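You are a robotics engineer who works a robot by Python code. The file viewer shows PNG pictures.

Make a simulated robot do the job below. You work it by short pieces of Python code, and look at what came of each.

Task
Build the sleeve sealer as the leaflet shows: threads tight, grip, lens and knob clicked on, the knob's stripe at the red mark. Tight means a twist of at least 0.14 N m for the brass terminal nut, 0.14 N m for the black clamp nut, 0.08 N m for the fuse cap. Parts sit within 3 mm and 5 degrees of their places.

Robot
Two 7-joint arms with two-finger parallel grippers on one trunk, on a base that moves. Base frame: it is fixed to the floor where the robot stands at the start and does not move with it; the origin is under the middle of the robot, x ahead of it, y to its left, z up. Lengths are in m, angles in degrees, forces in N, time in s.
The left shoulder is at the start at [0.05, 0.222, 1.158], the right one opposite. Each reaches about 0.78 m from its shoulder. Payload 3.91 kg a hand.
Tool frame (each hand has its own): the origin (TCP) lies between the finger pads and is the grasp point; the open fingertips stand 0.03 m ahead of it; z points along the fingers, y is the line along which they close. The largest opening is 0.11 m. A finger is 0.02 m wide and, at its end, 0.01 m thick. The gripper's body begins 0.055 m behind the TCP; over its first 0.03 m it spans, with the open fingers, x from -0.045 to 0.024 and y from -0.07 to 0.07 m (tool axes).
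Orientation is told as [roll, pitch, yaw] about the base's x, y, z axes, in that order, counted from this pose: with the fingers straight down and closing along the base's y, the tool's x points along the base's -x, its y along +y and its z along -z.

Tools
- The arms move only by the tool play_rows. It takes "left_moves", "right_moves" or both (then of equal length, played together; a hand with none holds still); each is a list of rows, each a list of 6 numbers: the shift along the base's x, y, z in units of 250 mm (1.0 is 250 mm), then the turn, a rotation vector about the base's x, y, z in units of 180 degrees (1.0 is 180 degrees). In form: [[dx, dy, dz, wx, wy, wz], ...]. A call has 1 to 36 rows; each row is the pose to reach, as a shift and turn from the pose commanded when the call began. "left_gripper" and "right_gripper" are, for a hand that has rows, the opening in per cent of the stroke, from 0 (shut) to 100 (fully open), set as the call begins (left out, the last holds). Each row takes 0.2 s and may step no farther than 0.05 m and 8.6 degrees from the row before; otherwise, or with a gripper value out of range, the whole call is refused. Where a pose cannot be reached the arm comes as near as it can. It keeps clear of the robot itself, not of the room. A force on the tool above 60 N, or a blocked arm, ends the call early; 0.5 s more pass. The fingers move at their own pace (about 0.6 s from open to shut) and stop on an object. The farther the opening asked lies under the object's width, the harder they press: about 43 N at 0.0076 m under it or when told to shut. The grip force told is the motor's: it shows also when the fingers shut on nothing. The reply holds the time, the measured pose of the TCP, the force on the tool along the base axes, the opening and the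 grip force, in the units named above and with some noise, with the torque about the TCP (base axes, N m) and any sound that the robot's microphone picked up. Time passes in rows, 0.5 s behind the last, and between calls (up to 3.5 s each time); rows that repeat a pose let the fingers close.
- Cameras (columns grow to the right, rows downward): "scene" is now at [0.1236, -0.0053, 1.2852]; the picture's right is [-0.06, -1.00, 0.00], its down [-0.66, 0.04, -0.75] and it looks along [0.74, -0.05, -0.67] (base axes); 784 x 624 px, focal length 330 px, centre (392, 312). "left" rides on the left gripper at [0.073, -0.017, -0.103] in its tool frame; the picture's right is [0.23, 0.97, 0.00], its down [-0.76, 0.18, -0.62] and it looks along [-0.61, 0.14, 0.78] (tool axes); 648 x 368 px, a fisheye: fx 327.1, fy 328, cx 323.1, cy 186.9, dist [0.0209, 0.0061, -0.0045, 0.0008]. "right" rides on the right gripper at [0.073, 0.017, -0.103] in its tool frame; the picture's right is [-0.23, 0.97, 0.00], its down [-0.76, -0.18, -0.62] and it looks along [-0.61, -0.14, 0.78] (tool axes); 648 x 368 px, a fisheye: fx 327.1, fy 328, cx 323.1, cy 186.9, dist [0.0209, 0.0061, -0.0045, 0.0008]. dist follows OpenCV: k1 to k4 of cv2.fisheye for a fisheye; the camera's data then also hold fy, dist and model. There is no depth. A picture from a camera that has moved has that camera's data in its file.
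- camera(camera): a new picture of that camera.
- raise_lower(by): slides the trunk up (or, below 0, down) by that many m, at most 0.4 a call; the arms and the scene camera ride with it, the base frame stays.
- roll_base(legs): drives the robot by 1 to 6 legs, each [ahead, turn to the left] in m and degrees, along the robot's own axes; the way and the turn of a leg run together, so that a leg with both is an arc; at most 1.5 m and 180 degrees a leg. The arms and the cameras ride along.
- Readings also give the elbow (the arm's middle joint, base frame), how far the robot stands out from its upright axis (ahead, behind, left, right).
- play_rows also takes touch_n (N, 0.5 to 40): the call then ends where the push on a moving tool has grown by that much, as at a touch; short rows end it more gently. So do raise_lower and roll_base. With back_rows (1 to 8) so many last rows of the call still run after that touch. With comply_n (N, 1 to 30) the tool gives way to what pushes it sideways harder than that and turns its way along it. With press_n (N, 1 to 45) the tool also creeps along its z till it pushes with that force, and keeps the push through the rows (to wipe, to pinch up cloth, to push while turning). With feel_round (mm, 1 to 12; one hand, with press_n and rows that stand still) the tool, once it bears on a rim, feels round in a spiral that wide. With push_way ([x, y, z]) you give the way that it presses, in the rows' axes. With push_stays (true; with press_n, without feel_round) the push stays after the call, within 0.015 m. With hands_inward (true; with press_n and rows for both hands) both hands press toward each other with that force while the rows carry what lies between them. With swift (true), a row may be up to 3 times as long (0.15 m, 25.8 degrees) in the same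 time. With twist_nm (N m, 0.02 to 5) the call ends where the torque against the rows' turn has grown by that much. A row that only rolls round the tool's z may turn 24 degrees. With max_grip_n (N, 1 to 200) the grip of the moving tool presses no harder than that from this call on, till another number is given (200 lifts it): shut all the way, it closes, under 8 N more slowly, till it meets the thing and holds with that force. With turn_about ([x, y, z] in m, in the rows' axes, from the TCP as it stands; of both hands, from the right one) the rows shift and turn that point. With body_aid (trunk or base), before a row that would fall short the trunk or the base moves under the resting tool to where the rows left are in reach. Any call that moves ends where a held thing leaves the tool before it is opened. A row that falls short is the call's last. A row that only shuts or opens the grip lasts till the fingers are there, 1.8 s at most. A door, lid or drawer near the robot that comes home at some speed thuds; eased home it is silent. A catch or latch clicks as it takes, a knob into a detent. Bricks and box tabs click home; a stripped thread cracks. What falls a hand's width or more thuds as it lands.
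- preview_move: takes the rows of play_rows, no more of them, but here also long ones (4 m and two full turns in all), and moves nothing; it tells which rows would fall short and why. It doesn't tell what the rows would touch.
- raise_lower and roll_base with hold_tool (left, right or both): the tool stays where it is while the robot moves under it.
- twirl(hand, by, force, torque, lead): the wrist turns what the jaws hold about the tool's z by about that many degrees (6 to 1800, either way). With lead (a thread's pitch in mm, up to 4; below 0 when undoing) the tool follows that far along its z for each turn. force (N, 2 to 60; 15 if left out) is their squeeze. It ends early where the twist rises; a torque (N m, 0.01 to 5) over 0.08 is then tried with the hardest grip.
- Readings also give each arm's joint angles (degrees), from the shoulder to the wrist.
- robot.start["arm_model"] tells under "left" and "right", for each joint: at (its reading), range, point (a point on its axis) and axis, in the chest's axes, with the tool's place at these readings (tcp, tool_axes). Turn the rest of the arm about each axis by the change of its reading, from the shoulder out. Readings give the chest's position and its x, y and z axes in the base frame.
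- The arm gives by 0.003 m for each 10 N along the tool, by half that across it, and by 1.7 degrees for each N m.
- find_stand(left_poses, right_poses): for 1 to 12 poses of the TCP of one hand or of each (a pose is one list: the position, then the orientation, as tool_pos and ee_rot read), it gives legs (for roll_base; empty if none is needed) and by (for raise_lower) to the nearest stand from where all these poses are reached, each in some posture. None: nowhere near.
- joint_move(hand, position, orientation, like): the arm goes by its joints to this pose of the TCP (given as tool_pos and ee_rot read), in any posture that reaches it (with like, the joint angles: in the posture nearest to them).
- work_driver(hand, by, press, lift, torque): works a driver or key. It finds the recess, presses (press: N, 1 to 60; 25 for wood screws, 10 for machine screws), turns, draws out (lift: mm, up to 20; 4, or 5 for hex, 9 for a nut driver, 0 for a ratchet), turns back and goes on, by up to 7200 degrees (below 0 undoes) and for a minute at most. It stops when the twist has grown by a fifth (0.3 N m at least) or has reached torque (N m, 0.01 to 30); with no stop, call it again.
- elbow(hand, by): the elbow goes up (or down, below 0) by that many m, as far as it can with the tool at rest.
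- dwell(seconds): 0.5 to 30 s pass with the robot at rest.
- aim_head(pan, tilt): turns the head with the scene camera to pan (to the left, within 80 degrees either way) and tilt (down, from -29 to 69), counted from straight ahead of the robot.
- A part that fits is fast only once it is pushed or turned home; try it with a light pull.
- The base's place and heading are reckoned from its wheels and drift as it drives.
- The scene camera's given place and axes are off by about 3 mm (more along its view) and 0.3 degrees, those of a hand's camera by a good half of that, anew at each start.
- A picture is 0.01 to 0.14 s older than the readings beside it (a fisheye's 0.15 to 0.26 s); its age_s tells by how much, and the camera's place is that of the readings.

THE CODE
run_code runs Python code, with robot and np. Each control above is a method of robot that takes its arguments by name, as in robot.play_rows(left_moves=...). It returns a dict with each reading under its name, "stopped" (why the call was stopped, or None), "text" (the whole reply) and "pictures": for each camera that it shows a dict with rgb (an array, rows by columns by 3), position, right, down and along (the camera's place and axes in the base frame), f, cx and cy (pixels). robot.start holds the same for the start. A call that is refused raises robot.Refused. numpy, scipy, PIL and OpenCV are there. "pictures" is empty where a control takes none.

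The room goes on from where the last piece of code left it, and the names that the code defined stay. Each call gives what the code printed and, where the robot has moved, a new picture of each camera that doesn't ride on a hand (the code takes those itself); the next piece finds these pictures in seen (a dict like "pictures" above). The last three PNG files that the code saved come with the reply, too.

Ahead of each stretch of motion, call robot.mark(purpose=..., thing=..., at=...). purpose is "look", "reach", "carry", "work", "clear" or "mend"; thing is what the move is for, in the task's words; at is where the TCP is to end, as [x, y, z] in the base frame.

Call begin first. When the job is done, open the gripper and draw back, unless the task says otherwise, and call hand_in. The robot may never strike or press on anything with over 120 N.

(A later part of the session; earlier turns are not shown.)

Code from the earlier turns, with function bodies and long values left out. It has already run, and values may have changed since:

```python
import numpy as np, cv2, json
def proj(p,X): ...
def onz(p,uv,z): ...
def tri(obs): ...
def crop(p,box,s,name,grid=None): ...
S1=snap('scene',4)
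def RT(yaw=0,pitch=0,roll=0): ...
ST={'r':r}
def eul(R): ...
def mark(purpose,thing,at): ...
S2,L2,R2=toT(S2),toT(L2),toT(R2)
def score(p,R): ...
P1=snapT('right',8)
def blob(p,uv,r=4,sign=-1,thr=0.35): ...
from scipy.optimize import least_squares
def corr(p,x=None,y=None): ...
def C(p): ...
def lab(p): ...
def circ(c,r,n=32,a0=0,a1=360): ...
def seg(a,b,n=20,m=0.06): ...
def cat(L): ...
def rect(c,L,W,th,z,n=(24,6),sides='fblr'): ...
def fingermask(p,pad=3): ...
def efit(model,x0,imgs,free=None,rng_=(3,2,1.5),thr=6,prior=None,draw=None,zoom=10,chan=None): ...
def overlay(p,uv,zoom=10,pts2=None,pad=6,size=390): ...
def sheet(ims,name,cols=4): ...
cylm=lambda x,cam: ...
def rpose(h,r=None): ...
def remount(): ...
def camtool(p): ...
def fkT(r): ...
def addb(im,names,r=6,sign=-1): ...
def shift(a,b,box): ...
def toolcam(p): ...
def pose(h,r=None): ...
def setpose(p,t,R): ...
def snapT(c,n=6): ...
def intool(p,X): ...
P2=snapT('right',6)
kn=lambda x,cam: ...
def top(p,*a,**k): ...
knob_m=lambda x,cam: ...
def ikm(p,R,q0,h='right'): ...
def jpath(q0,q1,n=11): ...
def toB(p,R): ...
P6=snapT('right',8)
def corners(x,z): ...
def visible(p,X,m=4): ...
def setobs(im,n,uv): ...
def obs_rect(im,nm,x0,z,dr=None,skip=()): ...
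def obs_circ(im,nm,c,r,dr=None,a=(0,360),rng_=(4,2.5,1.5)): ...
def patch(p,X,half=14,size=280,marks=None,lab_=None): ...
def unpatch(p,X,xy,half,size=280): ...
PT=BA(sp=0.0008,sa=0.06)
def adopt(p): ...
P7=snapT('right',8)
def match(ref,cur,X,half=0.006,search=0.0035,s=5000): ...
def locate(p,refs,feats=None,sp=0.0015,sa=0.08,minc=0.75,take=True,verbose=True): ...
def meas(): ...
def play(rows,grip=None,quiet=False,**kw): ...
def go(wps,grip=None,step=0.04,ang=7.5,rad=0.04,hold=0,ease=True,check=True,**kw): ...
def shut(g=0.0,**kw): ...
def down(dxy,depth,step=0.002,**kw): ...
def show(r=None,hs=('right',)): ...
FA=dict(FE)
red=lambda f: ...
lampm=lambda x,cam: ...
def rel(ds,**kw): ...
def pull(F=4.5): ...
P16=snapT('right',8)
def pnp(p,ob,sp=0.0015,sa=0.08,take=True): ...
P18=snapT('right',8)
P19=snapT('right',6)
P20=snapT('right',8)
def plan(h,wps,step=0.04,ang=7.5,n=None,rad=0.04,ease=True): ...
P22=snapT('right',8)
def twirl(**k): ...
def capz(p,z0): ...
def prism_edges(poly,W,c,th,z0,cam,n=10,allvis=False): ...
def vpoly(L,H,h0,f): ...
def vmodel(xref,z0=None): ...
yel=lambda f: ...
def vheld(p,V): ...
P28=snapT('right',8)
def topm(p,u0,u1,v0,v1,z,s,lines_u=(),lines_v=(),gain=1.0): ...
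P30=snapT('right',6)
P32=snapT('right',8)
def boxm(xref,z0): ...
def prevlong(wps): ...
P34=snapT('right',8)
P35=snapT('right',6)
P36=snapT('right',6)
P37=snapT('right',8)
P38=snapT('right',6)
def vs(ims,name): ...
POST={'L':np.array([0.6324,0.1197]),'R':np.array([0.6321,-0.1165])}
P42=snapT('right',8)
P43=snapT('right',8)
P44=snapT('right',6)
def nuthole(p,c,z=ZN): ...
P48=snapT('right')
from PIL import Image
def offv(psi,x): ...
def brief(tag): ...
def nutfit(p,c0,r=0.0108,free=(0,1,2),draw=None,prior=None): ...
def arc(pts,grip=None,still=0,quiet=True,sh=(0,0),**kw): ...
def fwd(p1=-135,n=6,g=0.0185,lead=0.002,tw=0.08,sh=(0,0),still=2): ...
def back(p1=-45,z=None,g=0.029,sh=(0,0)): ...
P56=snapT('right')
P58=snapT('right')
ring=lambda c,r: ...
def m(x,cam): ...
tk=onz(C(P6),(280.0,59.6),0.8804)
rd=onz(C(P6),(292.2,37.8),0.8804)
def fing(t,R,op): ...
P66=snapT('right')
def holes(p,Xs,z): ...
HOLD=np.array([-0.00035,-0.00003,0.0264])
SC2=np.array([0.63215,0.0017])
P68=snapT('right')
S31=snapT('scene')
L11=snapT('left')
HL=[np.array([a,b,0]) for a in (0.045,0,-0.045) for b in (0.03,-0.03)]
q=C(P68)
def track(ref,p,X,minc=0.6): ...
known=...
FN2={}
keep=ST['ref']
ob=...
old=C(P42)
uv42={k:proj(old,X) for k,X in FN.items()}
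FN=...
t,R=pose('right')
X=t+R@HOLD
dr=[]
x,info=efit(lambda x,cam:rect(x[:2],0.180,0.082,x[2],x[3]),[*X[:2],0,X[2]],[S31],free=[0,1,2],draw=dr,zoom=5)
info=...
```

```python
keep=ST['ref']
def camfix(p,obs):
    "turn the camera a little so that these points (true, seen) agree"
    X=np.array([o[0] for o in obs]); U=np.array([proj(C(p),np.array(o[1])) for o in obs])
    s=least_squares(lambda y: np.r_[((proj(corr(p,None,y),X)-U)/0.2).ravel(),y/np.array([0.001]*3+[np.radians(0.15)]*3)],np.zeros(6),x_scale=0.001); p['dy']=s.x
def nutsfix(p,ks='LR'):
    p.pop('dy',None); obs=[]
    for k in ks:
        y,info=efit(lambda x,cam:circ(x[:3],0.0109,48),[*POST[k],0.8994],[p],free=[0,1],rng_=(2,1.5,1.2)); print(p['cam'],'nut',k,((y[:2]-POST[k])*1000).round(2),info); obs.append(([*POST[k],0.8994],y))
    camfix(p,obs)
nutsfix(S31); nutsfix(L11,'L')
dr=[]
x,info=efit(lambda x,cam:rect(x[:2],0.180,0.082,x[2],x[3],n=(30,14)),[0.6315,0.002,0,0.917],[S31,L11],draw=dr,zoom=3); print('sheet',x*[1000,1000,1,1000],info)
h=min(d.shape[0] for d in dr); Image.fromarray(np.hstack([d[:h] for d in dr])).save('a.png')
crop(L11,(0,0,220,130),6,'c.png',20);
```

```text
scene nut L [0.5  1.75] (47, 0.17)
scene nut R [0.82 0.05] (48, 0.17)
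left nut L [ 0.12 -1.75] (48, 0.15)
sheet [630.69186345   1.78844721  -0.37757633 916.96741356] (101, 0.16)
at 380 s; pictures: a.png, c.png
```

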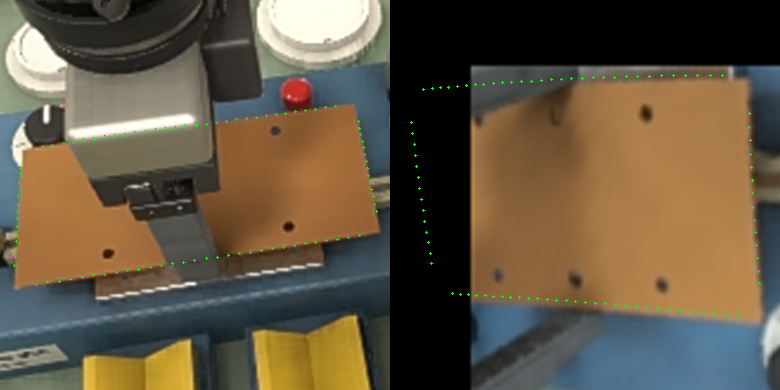

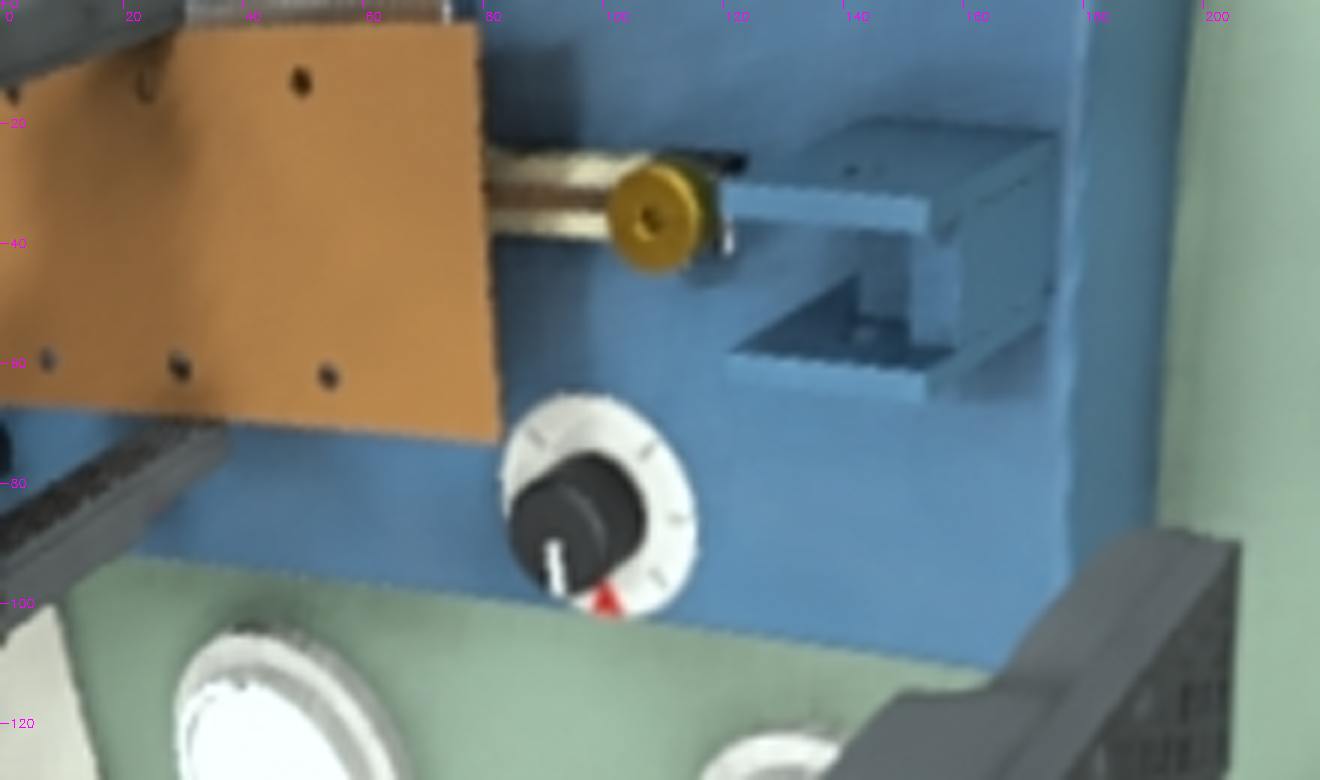

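```python
S31.pop('dy',None); L11.pop('dy',None)
def sheetpts(x): 
    c,s=np.cos(np.radians(x[2])),np.sin(np.radians(x[2])); return np.array([[x[0]+c*a-s*b,x[1]+s*a+c*b,x[3]] for b in (0.045,0,-0.045) for a in (0.03,-0.03)])
x0=np.array([0.6315,0.002,-0.25,0.917]); obs=[]
for p,ks in ((S31,(1,4,5)),(L11,(0,1,2,4))):
    for k in ks:
        uv=blob(p,proj(C(p),sheetpts(x0)[k]),4,-1); obs.append((C(p),k,uv)); print(p['cam'],k,(uv-proj(C(p),sheetpts(x0)[k])).round(2))
s=least_squares(lambda x:np.concatenate([proj(q,sheetpts(x)[k])-uv for q,k,uv in obs]),x0,x_scale=[.001,.001,1,.001]); print(s.x*[1000,1000,1,1000],s.fun.round(1))
# the rail corners in the same pictures
sheet([patch(S31,X,8,300,marks=[X]) for X in ((0.5908,0.0621,0.8892),(0.5908,-0.0584,0.8892))]+[patch(L11,X,8,300,marks=[X]) for X in ((0.5908,0.0621,0.8892),rd,tk)],'a.png',5)
```

```text
scene 1 [-0.61  0.33]
scene 4 [-0.35 -0.03]
scene 5 [-0.38  0.26]
left 0 [-1.61  1.29]
left 1 [-1.74  0.85]
left 2 [-1.56  1.71]
left 4 [-1.98  1.34]
[631.18014445   2.04376787  -0.60907025 919.7577428 ] [-0.3 -1.3  0.3 -0.9  0.  -0.9  0.1 -0.5  0.3 -0.3  0.  -1.2  0.4 -1. ]
at 380 s; pictures: a.png
```

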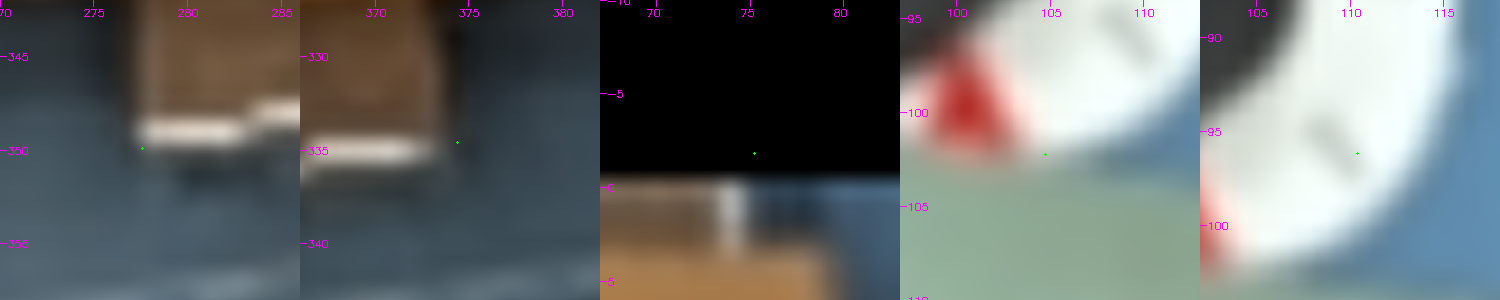

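```python
mark('carry','brown sheet',(0.632,0.002,0.9378))
r=rel([(0.0005,-0.0004,-0.003,0.25),(0.0005,-0.0004,-0.0056,0.25),(0.0005,-0.0004,-0.0058,0.25),(0.0005,-0.0004,-0.0058,0.25)])
P69=snapT('right'); locate(P69,[P42],FN,minc=0.55)
t,R=pose('right'); print((t+R@HOLD)*1000,eul(R))
ims=[]
for k in (0,1,2,3):
    X=t+R@(HOLD+HL[k]); st=np.r_[SC2+[HL[k][1],HL[k][0]],0.909 if k>1 else 0.8955]
    im=patch(P69,X,12,380,marks=np.vstack([[X,st],circ(st,0.0022,16)[0]])); ims.append(np.clip(255*(im/255.)**0.6,0,255).astype(np.uint8))
sheet(ims,'a.png',4)
```

```text
t 380.9 T [632.5   2.9 938.4] ypr [-89.9  -0.1   0.2] rd [-1.3 -1.5 -0.6] F [ 0.3  0.7 -0.9] M [0.034 0.013 0.   ] open 0.0818 grip 14.6 q [80, 10, -88, 106, -99, 93, 5]
locate: shift [-0.3  -0.16 -1.41] sd [0.48 0.34 0.3 ] res {'lidhole': 0.3, 'matbl': 0.3, 'vb1': 0.3, 'vb2': 0.1, 'vb3': 0.2, 'rack': 0.9}
[632.26820308   2.43995406 910.63909476] [-89.84297911  -0.11272649   0.12133047]
at 381 s; pictures: scene, a.png
```

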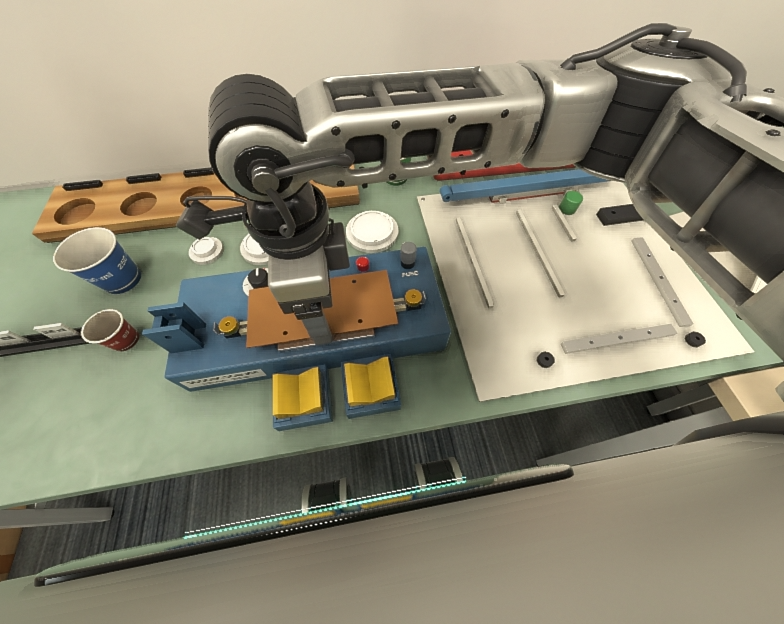

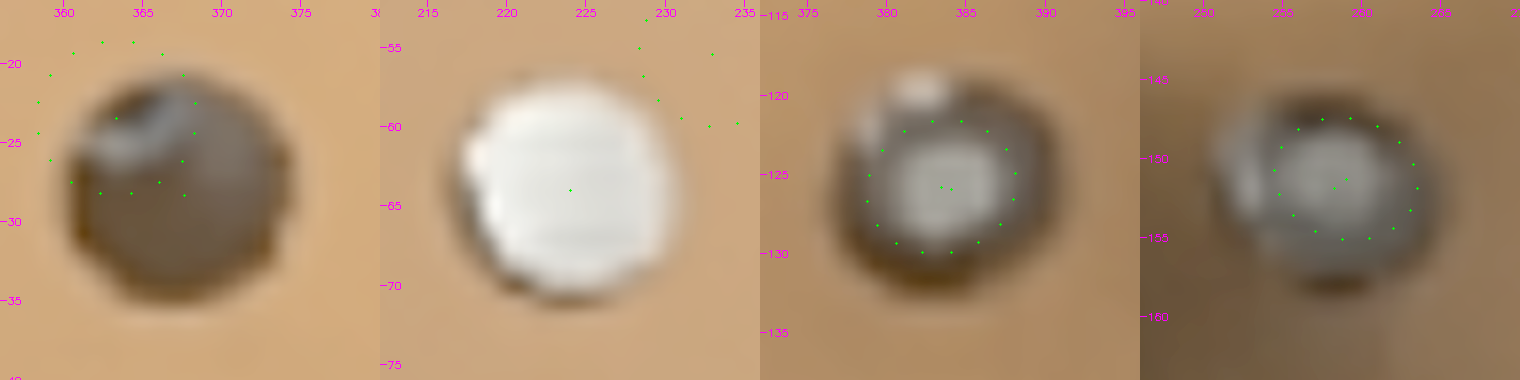

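```python
mark('carry','brown sheet',(0.632,0.002,0.9172))
d=(-0.0001,-0.0006)
r=rel([(*d,-0.001,-0.15)]+[(*d,-z/1000,-0.15) for z in (3,6,9,12,14,15.5,17,18,19,20,21)],touch_n=4)
P70=snapT('right'); locate(P70,[P42,P69],FN,minc=0.55)
t,R=pose('right'); print((t+R@HOLD)*1000,eul(R))
Image.fromarray(P70['rgb']).resize((1296,736),Image.LANCZOS).save('a.png')
```

```text
t 383.5 T [632.3   1.1 919.3] ypr [-90.1   0.1  -0. ] rd [-0.2  0.  -0.1] F [ 0.7  0.2 -0.2] M [0.022 0.005 0.   ] open 0.0818 grip 14.5 q [78, 10, -89, 105, -101, 92, 5]
STOPPED: stopped in row 10 (right hand): the force on the tool changed by as much as was asked; the commanded pose now lies on the row's line, as far along as the tool got
  > stopped in row 10 (right hand): the force on the tool changed by as much as was asked; the commanded pose now lies on the row's line, as far along as the tool got
locate: shift [-0.13  0.67  0.32] sd [0.49 0.34 0.28] res {'lidhole': 0.3, 'matbl': 0.1, 'vb1': 0.2, 'vb3': 0.1, 'rack': 2.0}
[632.19768816   1.44508317 893.17103607] [-90.01905315   0.03579367   0.00084629]
at 384 s; pictures: scene, a.png
```

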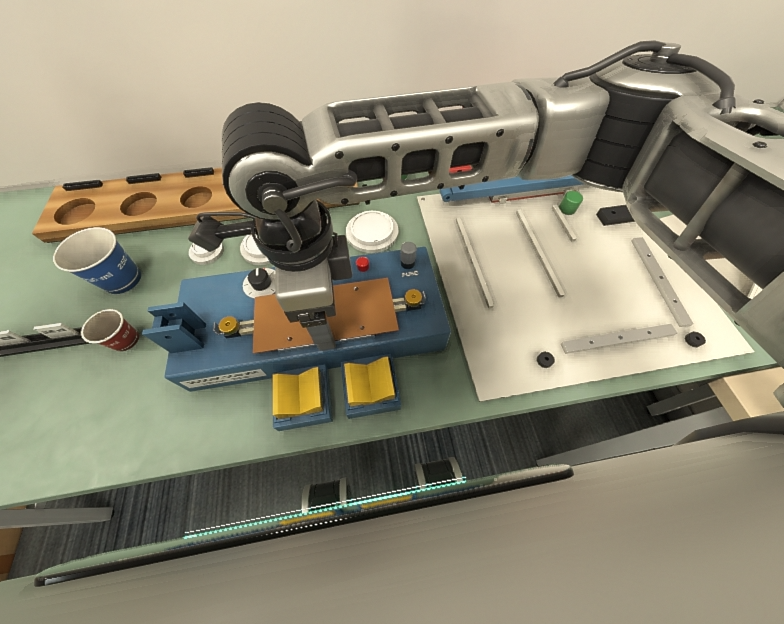

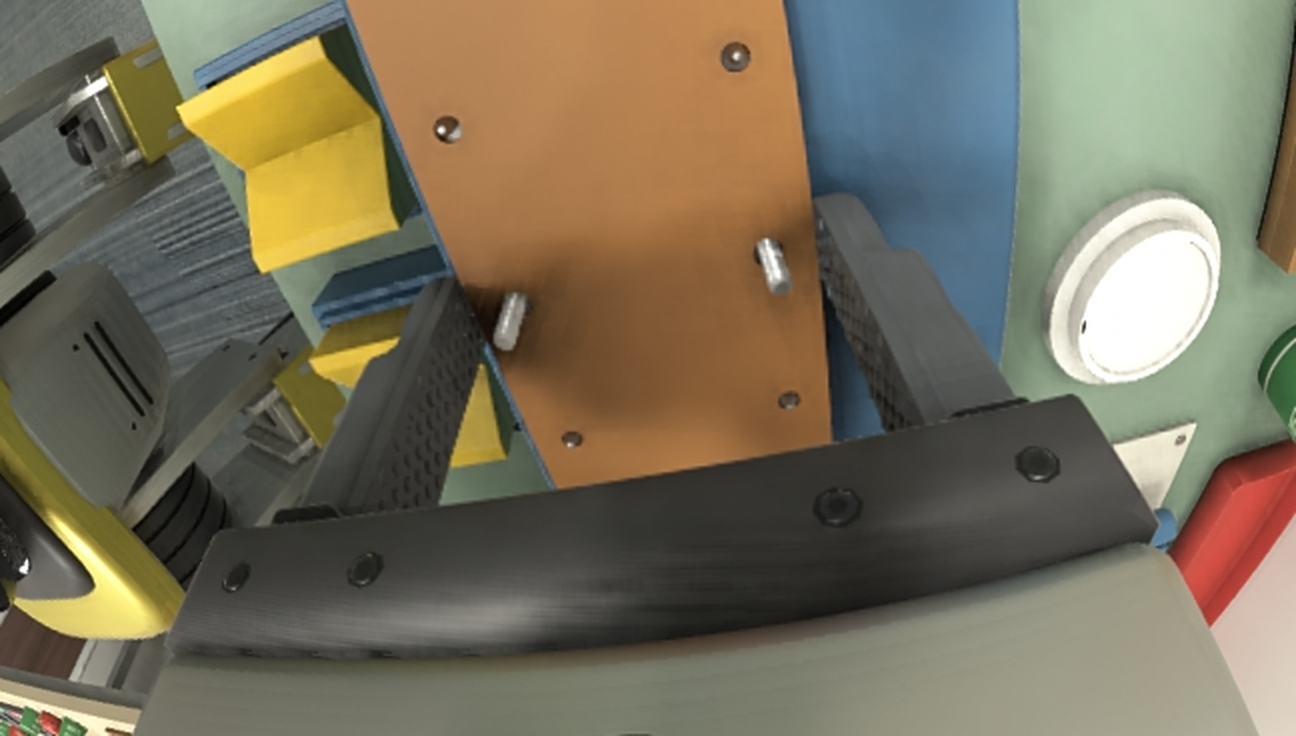

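```python
B1=np.mean([PT['b1a'],PT['b1b'],PT['b1c']],0); a1=-np.degrees(np.arctan2(PT['b1a'][0]-PT['b1c'][0],PT['b1a'][1]-PT['b1c'][1])); print(B1,a1)
t,R=pose('right'); Rg=RT(-90+a1); tg=np.r_[B1[:2]+offv(-90,0),0.882]
wps=[(t+[0,0,0.046],None),((0.60,-0.30,0.965),Rg),(tg+[0.005,0,0.04],Rg),(tg,Rg)]
prevlong(wps+[(tg-[0,0,0.025],Rg)])
```

```text
[ 0.55364998 -0.4095317   0.83149267] -0.15657967720337487
every row is in reach
    [ 83.  10. -85. 106. -96.  96.   6.] 0.0 [ 0.64 -0.29  1.12]
    [ 79.  75. -80. 136. -92.  92. -29.] 0.0 [ 0.44 -0.54  1.14]
    [ 72.  99. -86. 134. -97.  79. -54.] 0.0001 [ 0.32 -0.55  1.17]
    [  69.   98.  -91.  132. -103.   72.  -54.] 0.0 [ 0.32 -0.55  1.17]
    [  66.   96.  -94.  130. -107.   67.  -52.] 0.0 [ 0.33 -0.55  1.16]
at 384 s; pictures: scene
```

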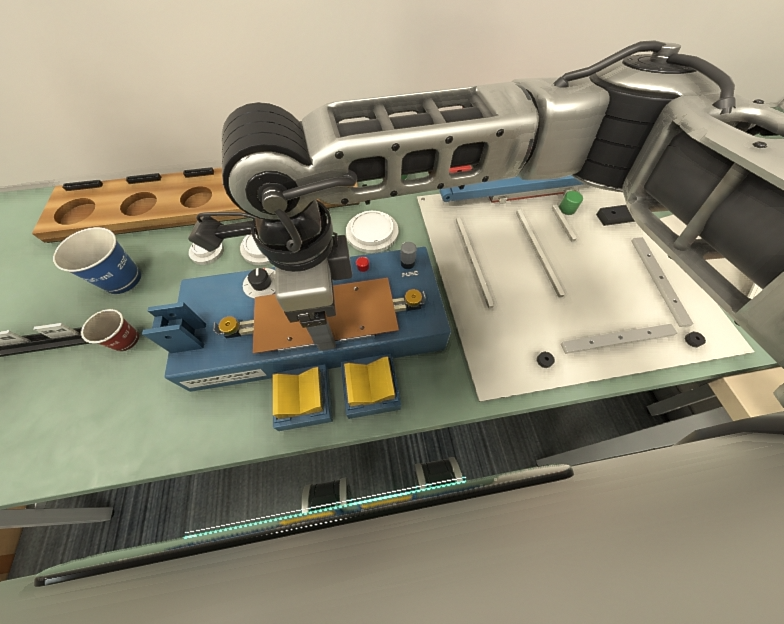

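```python
mark('reach','grey clamp bar',tg)
rows=plan('right',wps,0.04,7.5,None,0.025,True); rows=[[0.]*6]*2+rows+[rows[-1]]
print(robot.preview_move(right_moves=rows)['text'])
r=play(rows,0.094)
P71=snapT('right'); locate(P71,[P34,P35,P36,P56,P66],FA,minc=0.6)
H=holes(P71,[PT['b1a'],PT['b1b'],PT['b1c']],0.8315); print(H*1000)
vs([cv2.resize(P71['rgb'],None,fx=1.7,fy=1.7),topm(P71,0.53,0.58,-0.52,-0.30,0.8315,5000)],'a.png')
S32=snapT('scene'); crop(S32,(200,250,460,380),5,'c.png');
```

```text
every row is in reach
t 387.5 T [ 552.6 -411.4  880.9] ypr [-90.1   0.   -0. ] rd [-0.8  0.   0. ] F [-0.1 -0.3  0.4] M [-0.016 -0.027  0.01 ] open 0.0938 grip 0.1 q [64, 98, -88, 132, -104, 70, -54]
locate: shift [1.28 0.09 0.67] sd [0.29 0.29 0.34] res {'b1a': 0.4, 'b1b': 0.5, 'b1c': 0.1, 'blkB': 0.8, 'blkD': 0.2, 'pinhead': 0.2, 'stick2': 1.5}
[[ 553.83327831 -364.28425504  831.5       ]
 [ 553.50378424 -409.17187062  831.5       ]
 [ 553.48976738 -454.81033068  831.5       ]]
at 388 s; pictures: scene, a.png, c.png
```

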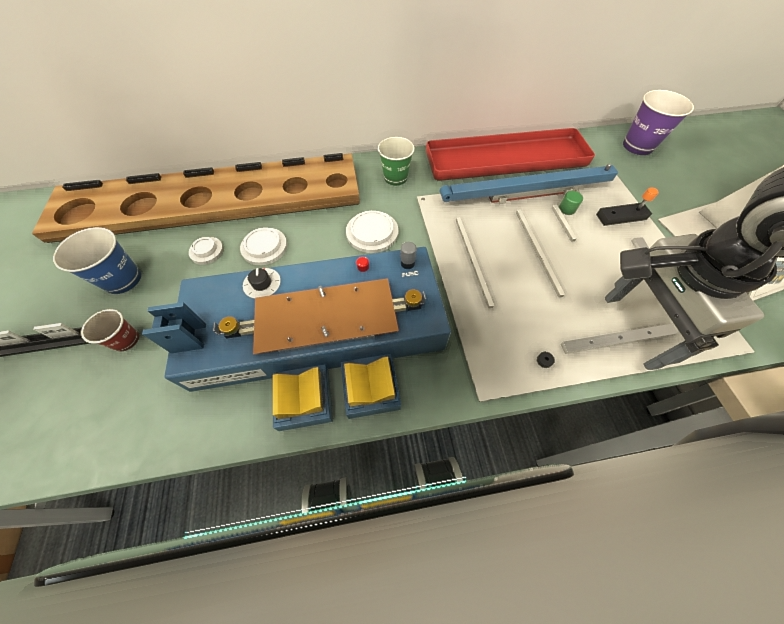

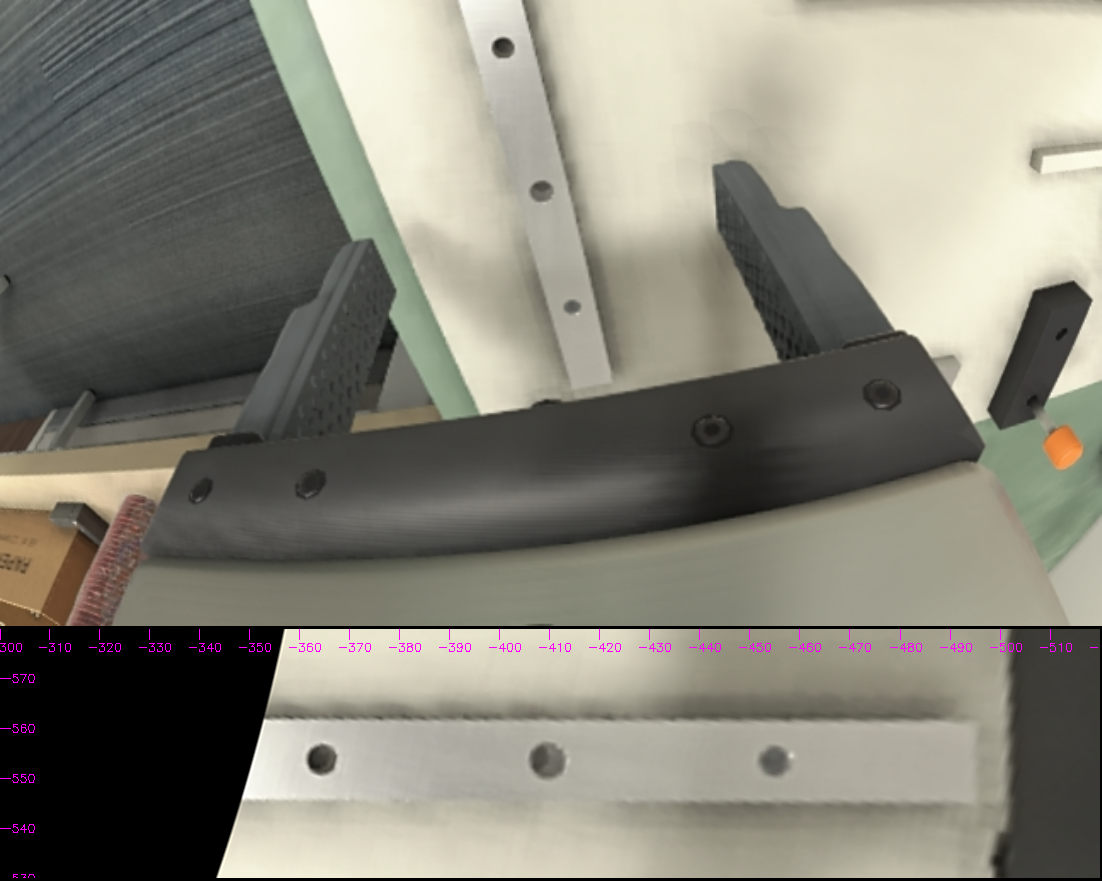

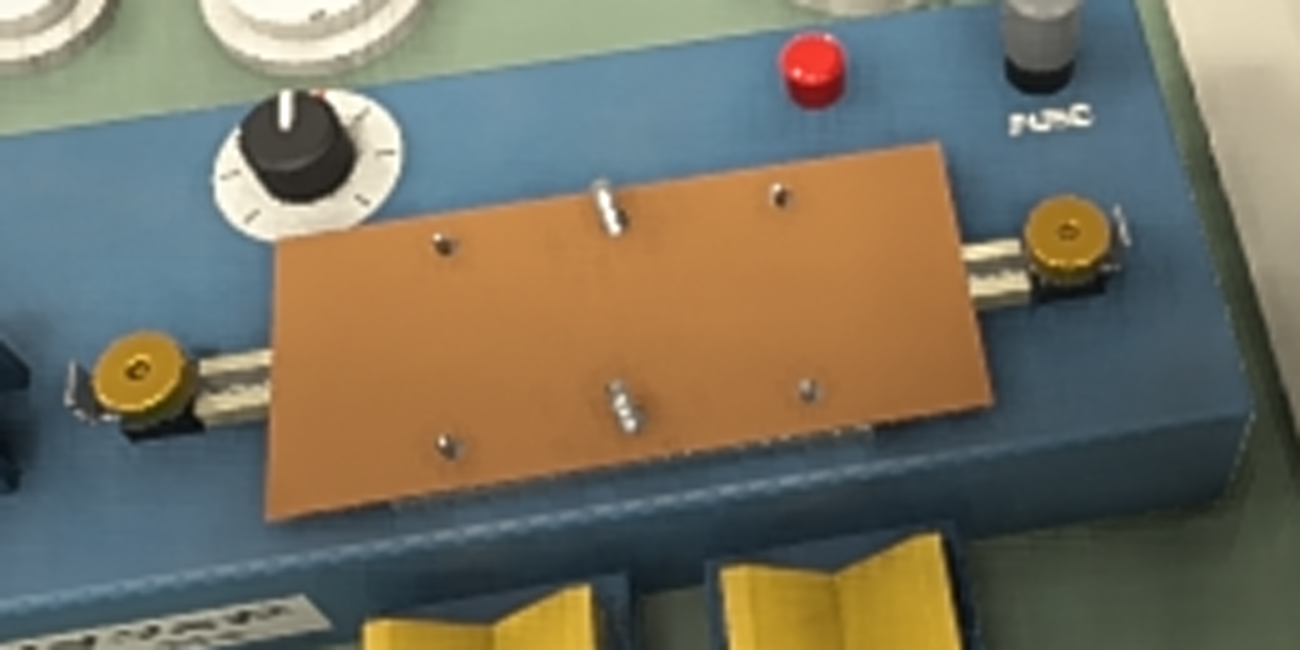

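```python
t,R=pose('right'); tg=np.r_[B1[:2]+offv(-90,0),0.8577]; d=tg-t; dyaw=-90.2-eul(R)[0]; print(d*1000,dyaw)
mark('reach','grey clamp bar',tg)
r=rel([(*(d*k),dyaw*min(1,2*k)) for k in (0.3,0.6,0.85,0.97,1)],grip=0.032)
r=shut(0.0); 
P72=snapT('right'); locate(P72,[P71,P35,P36],FA,minc=0.6)
t,R=pose('right')
dr=[]
def barm(x,cam):
    c,s=np.cos(np.radians(x[2])),np.sin(np.radians(x[2]))
    return cat([circ([x[0]-s*b,x[1]+c*b,x[3]],r_,20) for b,r_ in ((0.045,0.003),(0,0.0035),(-0.045,0.003))]+[rect(x[:2],0.17,0.016,x[2],x[3],sides='fb')])
x,info=efit(barm,[*B1[:2],-0.2,0.8315],[P72],free=[0,1,2],draw=dr,zoom=3); print(x*[1000,1000,1,1000],info)
HOLD=intool(P72,[x[0],x[1],x[3]]); dY=x[2]-(eul(P72['tool'][1])[0]+90); print(HOLD*1000,dY)
vs([cv2.resize(P72['rgb'],None,fx=1.7,fy=1.7),dr[0]],'a.png')
```

```text
[ -0.02832075   1.81964427 -23.85701963] -0.10582986455968069
t 388.8 T [ 553.8 -409.5  857.8] ypr [-90.3   0.   -0. ] rd [-0.7 -0.2  1.5] F [-0.6 -0.6 -0.3] M [ 0.029 -0.007  0.02 ] open 0.0323 grip 0.1 q [61, 96, -90, 130, -108, 66, -52]
t 389.4 T [ 553.7 -409.5  857.8] ypr [-90.3  -0.   -0. ] rd [-0.5 -0.2  1.3] Fm [ 0.5 -0.   0.1] M [-0.007 -0.029  0.   ] open 0.0154 grip 42.8 q [61, 96, -90, 130, -108, 66, -52]
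locate: shift [0.24 0.05 0.52] sd [0.24 0.27 0.33] res {'b1a': 0.1, 'blkB': 0.5, 'blkD': 0.3, 'stick2': 0.6}
[ 553.68361675 -409.49777485   -0.31301418  831.5       ] (54, 0.24)
[-0.0309042  -0.24424344 26.81382714] 0.023751653904966696
at 389 s; pictures: scene, a.png
```

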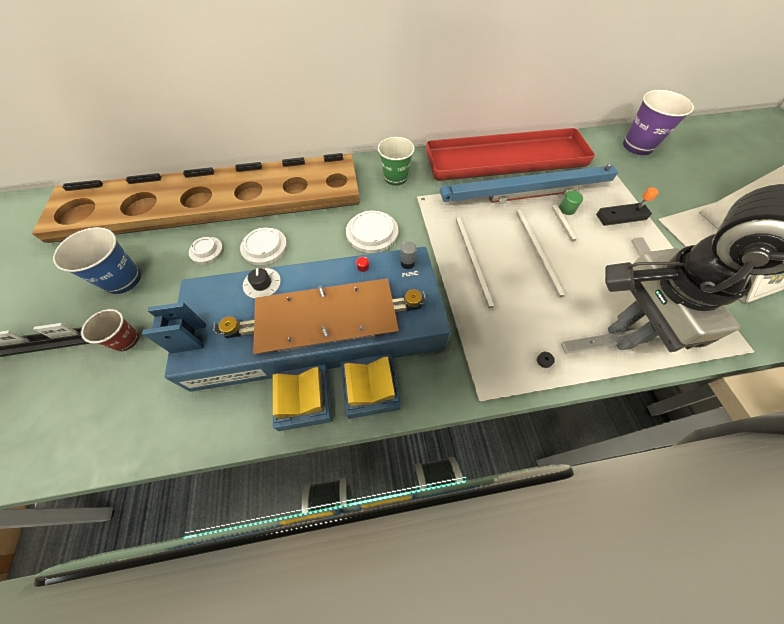

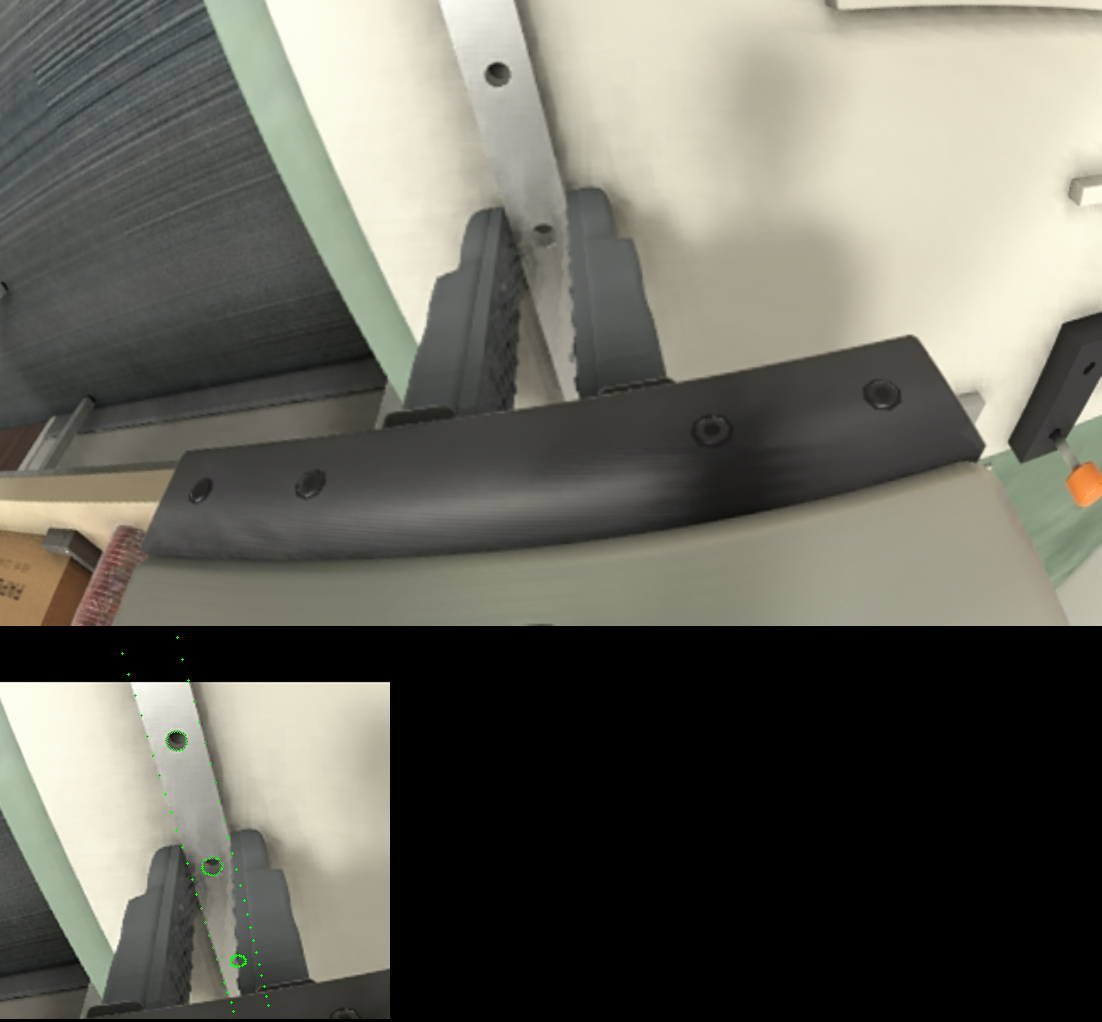

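```python
STUD={'B':np.array([0.6622,0.0016]),'F':np.array([0.6021,0.0018])}
Rp=RT(-90.05-dY); t,R=pose('right'); tg=np.r_[STUD['B'],0.9195]-Rp@HOLD
mark('carry','grey clamp bar',tg)
r=go([((t[0]+0.015,t[1]+0.02,0.972),None),((tg[0],tg[1],0.972),Rp),(tg,Rp)],rad=0.04,hold=1)
P73=snapT('right'); S33=snapT('scene'); L12=snapT('left')
FS=dict(FN); FS.update(pinFl=(0.6021,0.0468,0.893),pinFr=(0.6021,-0.0433,0.893),pinBl=(0.6622,0.0468,0.893),pinBr=(0.6622,-0.0433,0.893),lamp=FA['lamp'])
locate(P73,[P42,P70,P69,P37],FS,minc=0.55)
t,R=pose('right'); print((t+R@HOLD)*1000,eul(R))
Image.fromarray(P73['rgb']).resize((1296,736),Image.LANCZOS).save('a.png')
```

```text
t 393.0 T [661.4   1.7 946.3] ypr [-90.2  -0.   -0. ] rd [-0.9  0.3  0.2] F [0.6 0.3 0.2] M [ 0.042 -0.04   0.03 ] open 0.0154 grip 43.0 q [80, 9, -86, 100, -99, 94, 0]
locate: shift [1.14 1.41 0.87] sd [0.37 0.3  0.3 ] res {'lidhole': 0.0, 'vb1': 0.3, 'vb2': 0.6, 'vb3': 0.1, 'rack': 4.1, 'pinFl': 0.2}
[662.25508948   3.14453663 920.376688  ] [-90.26249533  -0.01684237  -0.02699274]
at 393 s; pictures: scene, a.png
```

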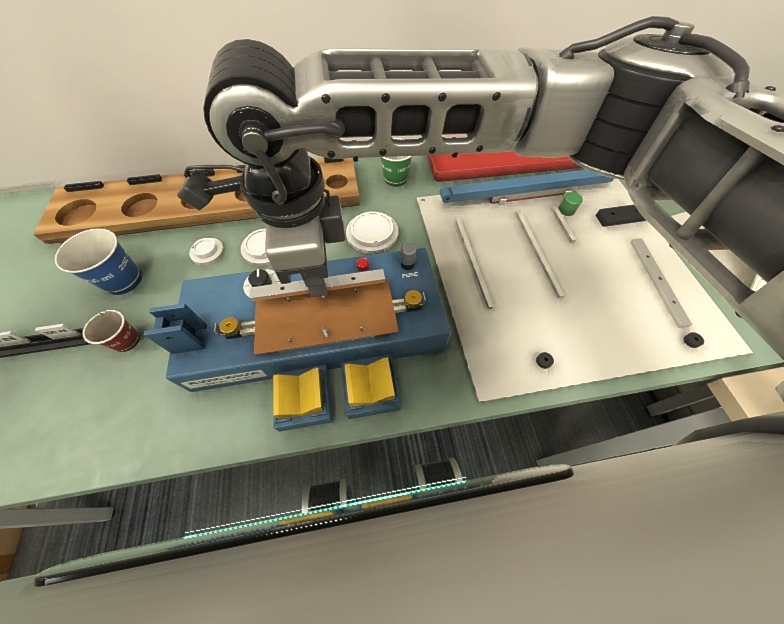

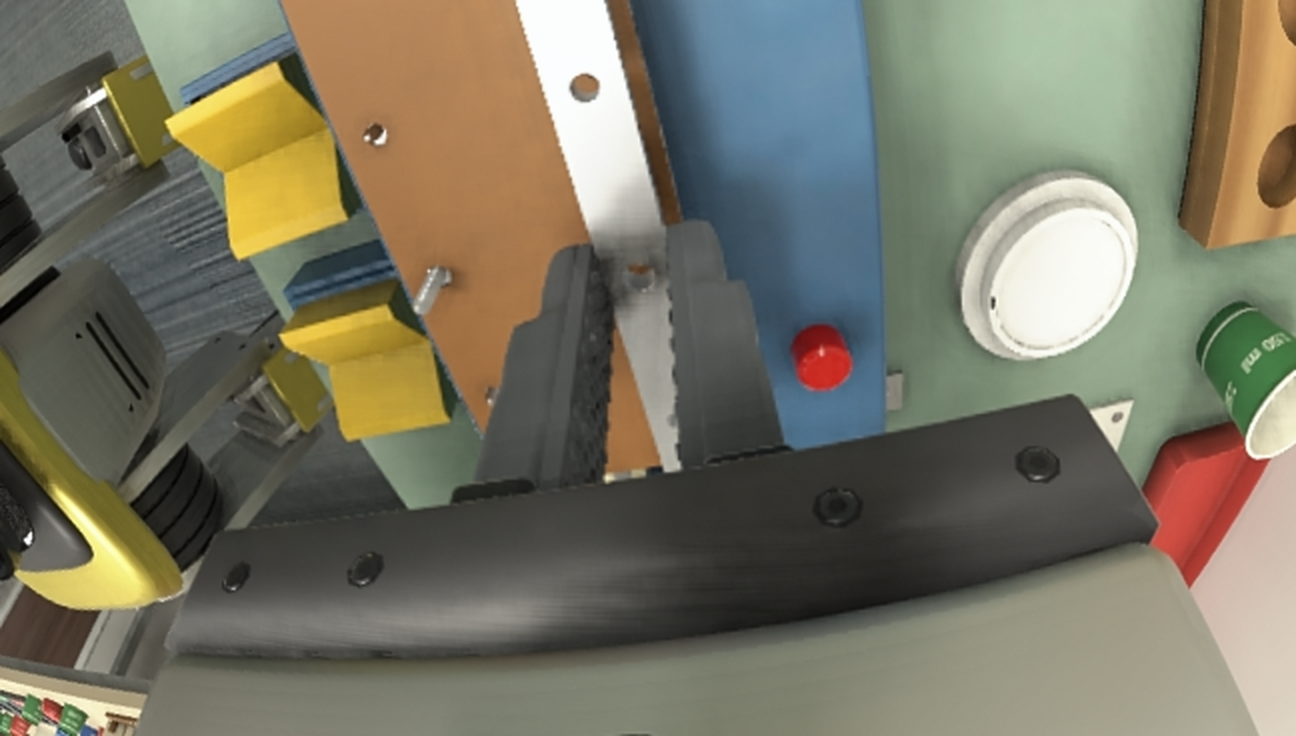

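```python
X=t+R@HOLD
x,info=efit(barm,[X[0],X[1],-0.2,X[2]],[P73],free=[0,1,2]); print(x*[1000,1000,1,1000],info,intool(P73,[x[0],x[1],x[3]])*1000)
sf=np.r_[STUD['F'],0.909]
sheet([patch(P73,sf-[0,0,0.008],18,450,marks=[sf,sf-[0,0,0.0185]]),patch(P70,sf-[0,0,0.008],18,450,marks=[sf,sf-[0,0,0.0185]]),patch(P73,X,18,450,marks=np.vstack([circ(X,0.0035,16)[0],[np.r_[STUD['B'],0.909]]]))],'a.png',3)
```

```text
[662.08302235   3.2158446   -0.20382929 920.376688  ] (61, 0.15) [ 0.03961471 -0.41663542 26.81392909]
at 393 s; pictures: a.png
```

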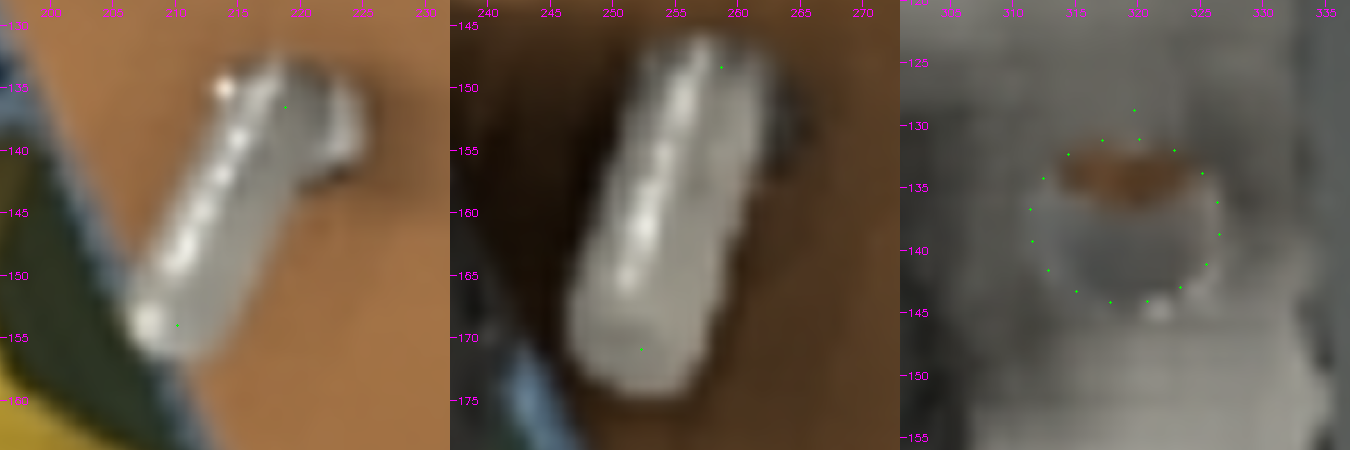

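```python
mark('carry','grey clamp bar',(0.6624,0.0016,0.9238))
d=(0.0001,-0.0014)
r=rel([(*d,-z/1000,0.15) for z in (2,4,6,9,12,15,17,19,20.5,22,23,24,25,26)],touch_n=4)
P74=snapT('right'); locate(P74,[P42,P70,P73],FS,minc=0.55)
t,R=pose('right'); print((t+R@HOLD)*1000,eul(R))
Image.fromarray(P74['rgb']).resize((1296,736),Image.LANCZOS).save('a.png')
```

```text
t 396.1 T [661.6   0.2 925.4] ypr [-89.9   0.1  -0. ] rd [-0.4  0.3 -0.4] F [-0.7 -0.  -0.1] M [-0.027  0.016 -0.04 ] open 0.0154 grip 42.9 q [79, 10, -88, 99, -101, 92, -1]
STOPPED: stopped in row 13 (right hand): the force on the tool changed by as much as was asked; the commanded pose now lies on the row's line, as far along as the tool got
  > stopped in row 13 (right hand): the force on the tool changed by as much as was asked; the commanded pose now lies on the row's line, as far along as the tool got
locate: shift [1.32 1.07 0.93] sd [0.28 0.26 0.3 ] res {'lidhole': 2.0, 'vb1': 0.3, 'vb2': 0.2, 'vb3': 0.1, 'rack': 0.3, 'pinFl': 0.3, 'pinBl': 3.1}
[662.94314037   1.19138532 899.46307772] [-89.81356191   0.0485297    0.0275245 ]
at 396 s; pictures: scene, a.png
```

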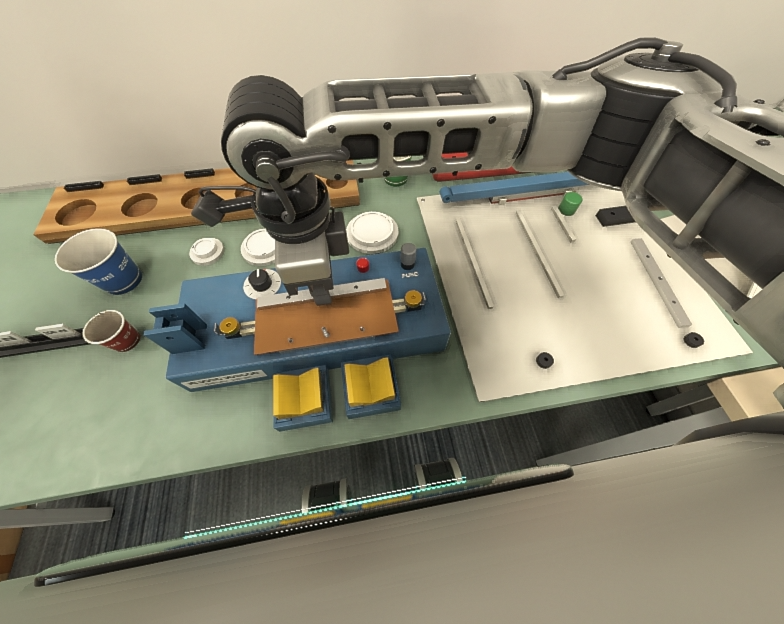

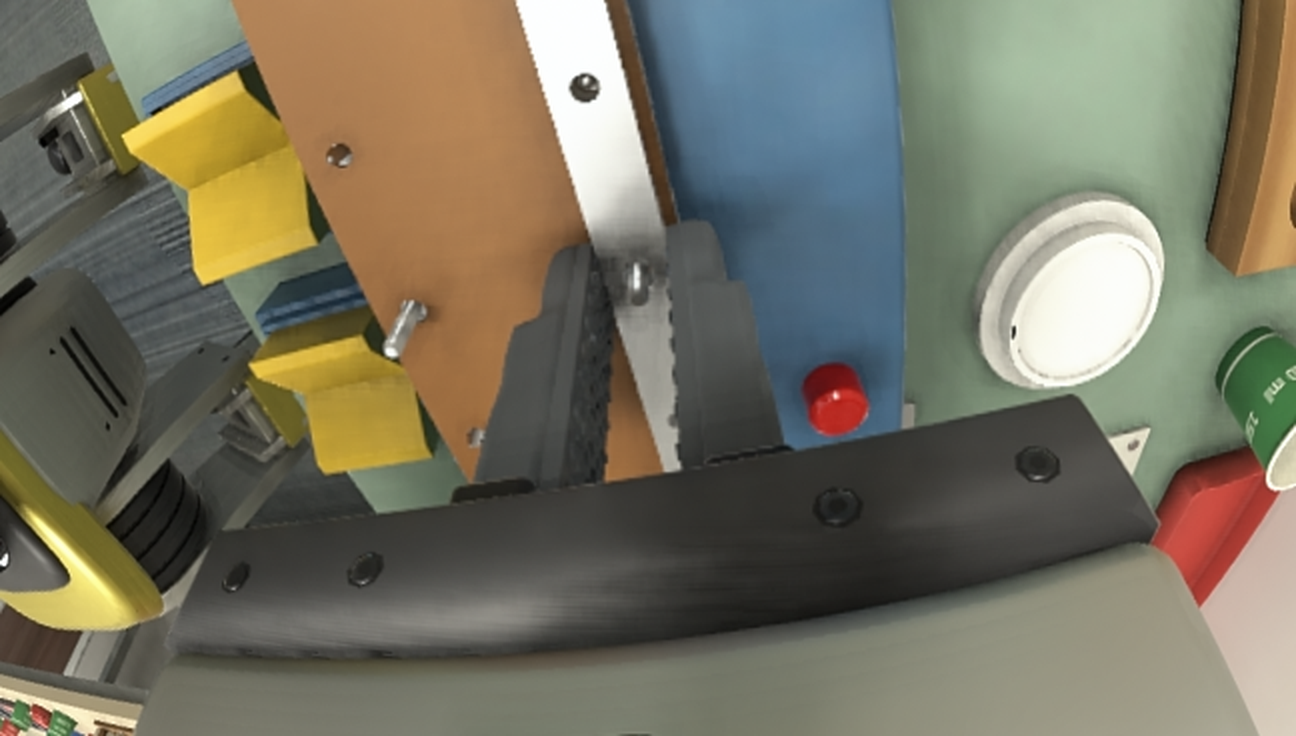

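```python
for n in ('S0','S1','S2','S3','S4','S5','P1','P2','P3'):
    p=globals()[n]; print(n,p['position'].round(3),p['along'].round(2))
def wire(p,segs,s=1.0):
    im=cv2.resize(p['rgb'],None,fx=s,fy=s,interpolation=cv2.INTER_CUBIC); q=C(p)
    for a,b in segs:
        X=np.linspace(a,b,12); 
        if ((X-q['position'])@q['along']).min()<0.02: continue
        uv=((proj(q,X)+0.5)*s-0.5).round().astype(np.int32); cv2.polylines(im,[uv],False,(255,0,255),1)
    return im
def boxsegs(t,R,lo,hi):
    c=[t+R@np.array([x,y,z]) for x in (lo[0],hi[0]) for y in (lo[1],hi[1]) for z in (lo[2],hi[2])]
    return [(c[i],c[j]) for i in range(8) for j in range(i+1,8) if bin(i^j).count('1')==1]
B2=np.mean([PT['b2a'],PT['b2b'],PT['b2c']],0); tg=np.r_[B2[:2],0.858]
sg=boxsegs(tg,RT(-185.6),(-0.045,-0.07,-0.085),(0.024,0.07,-0.055))
vs([np.hstack([wire(S1,sg),wire(S2,sg)]),np.hstack([wire(P1,sg),wire(P2,sg)])],'a.png')
```

```text
S0 [ 0.124 -0.005  1.285] [ 0.74 -0.05 -0.67]
S1 [ 0.106 -0.012  1.261] [ 0.49 -0.09 -0.87]
S2 [ 0.401 -0.045  1.261] [ 0.49 -0.09 -0.87]
S3 [ 0.401 -0.046  1.261] [ 0.49 -0.09 -0.87]
S4 [ 0.402 -0.046  1.262] [ 0.49 -0.09 -0.87]
S5 [ 0.402 -0.046  1.262] [ 0.49 -0.09 -0.87]
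P1 [ 0.674 -0.376  1.092] [-0.61  0.14 -0.78]
P2 [ 0.634 -0.237  1.002] [-0.61  0.14 -0.78]
P3 [ 0.636 -0.236  0.963] [-0.61  0.15 -0.78]
Traceback (most recent call last):
  File "code134", line 15, in <module>
    vs([np.hstack([wire(S1,sg),wire(S2,sg)]),np.hstack([wire(P1,sg),wire(P2,sg)])],'a.png')
                   ~~~~^^^^^^^
  File "code134", line 4, in wire
    im=cv2.resize(p['rgb'],None,fx=s,fy=s,interpolation=cv2.INTER_CUBIC); q=C(p)
                                                                            ~^^^
  File "code23", line 2, in C
    def C(p): return corr(p,None,p.get('dy'))
                     ~~~~^^^^^^^^^^^^^^^^^^^^
  File "code22", line 15, in corr
    x=CAL[p['cam']] if x is None else x
          ~^^^^^^^
KeyError: 'cam'
at 396 s; pictures: none, as the robot has not moved
```

```python
for n in ('S0','S1','S2','S3','S4','S5'): globals()[n].setdefault('cam','scene')
for n in ('P1','P2','P3'): globals()[n].setdefault('cam','right')
vs([np.hstack([wire(S1,sg),wire(S2,sg)]),np.hstack([wire(P1,sg),wire(P2,sg)])],'a.png')
```

```text
at 396 s; pictures: a.png
```

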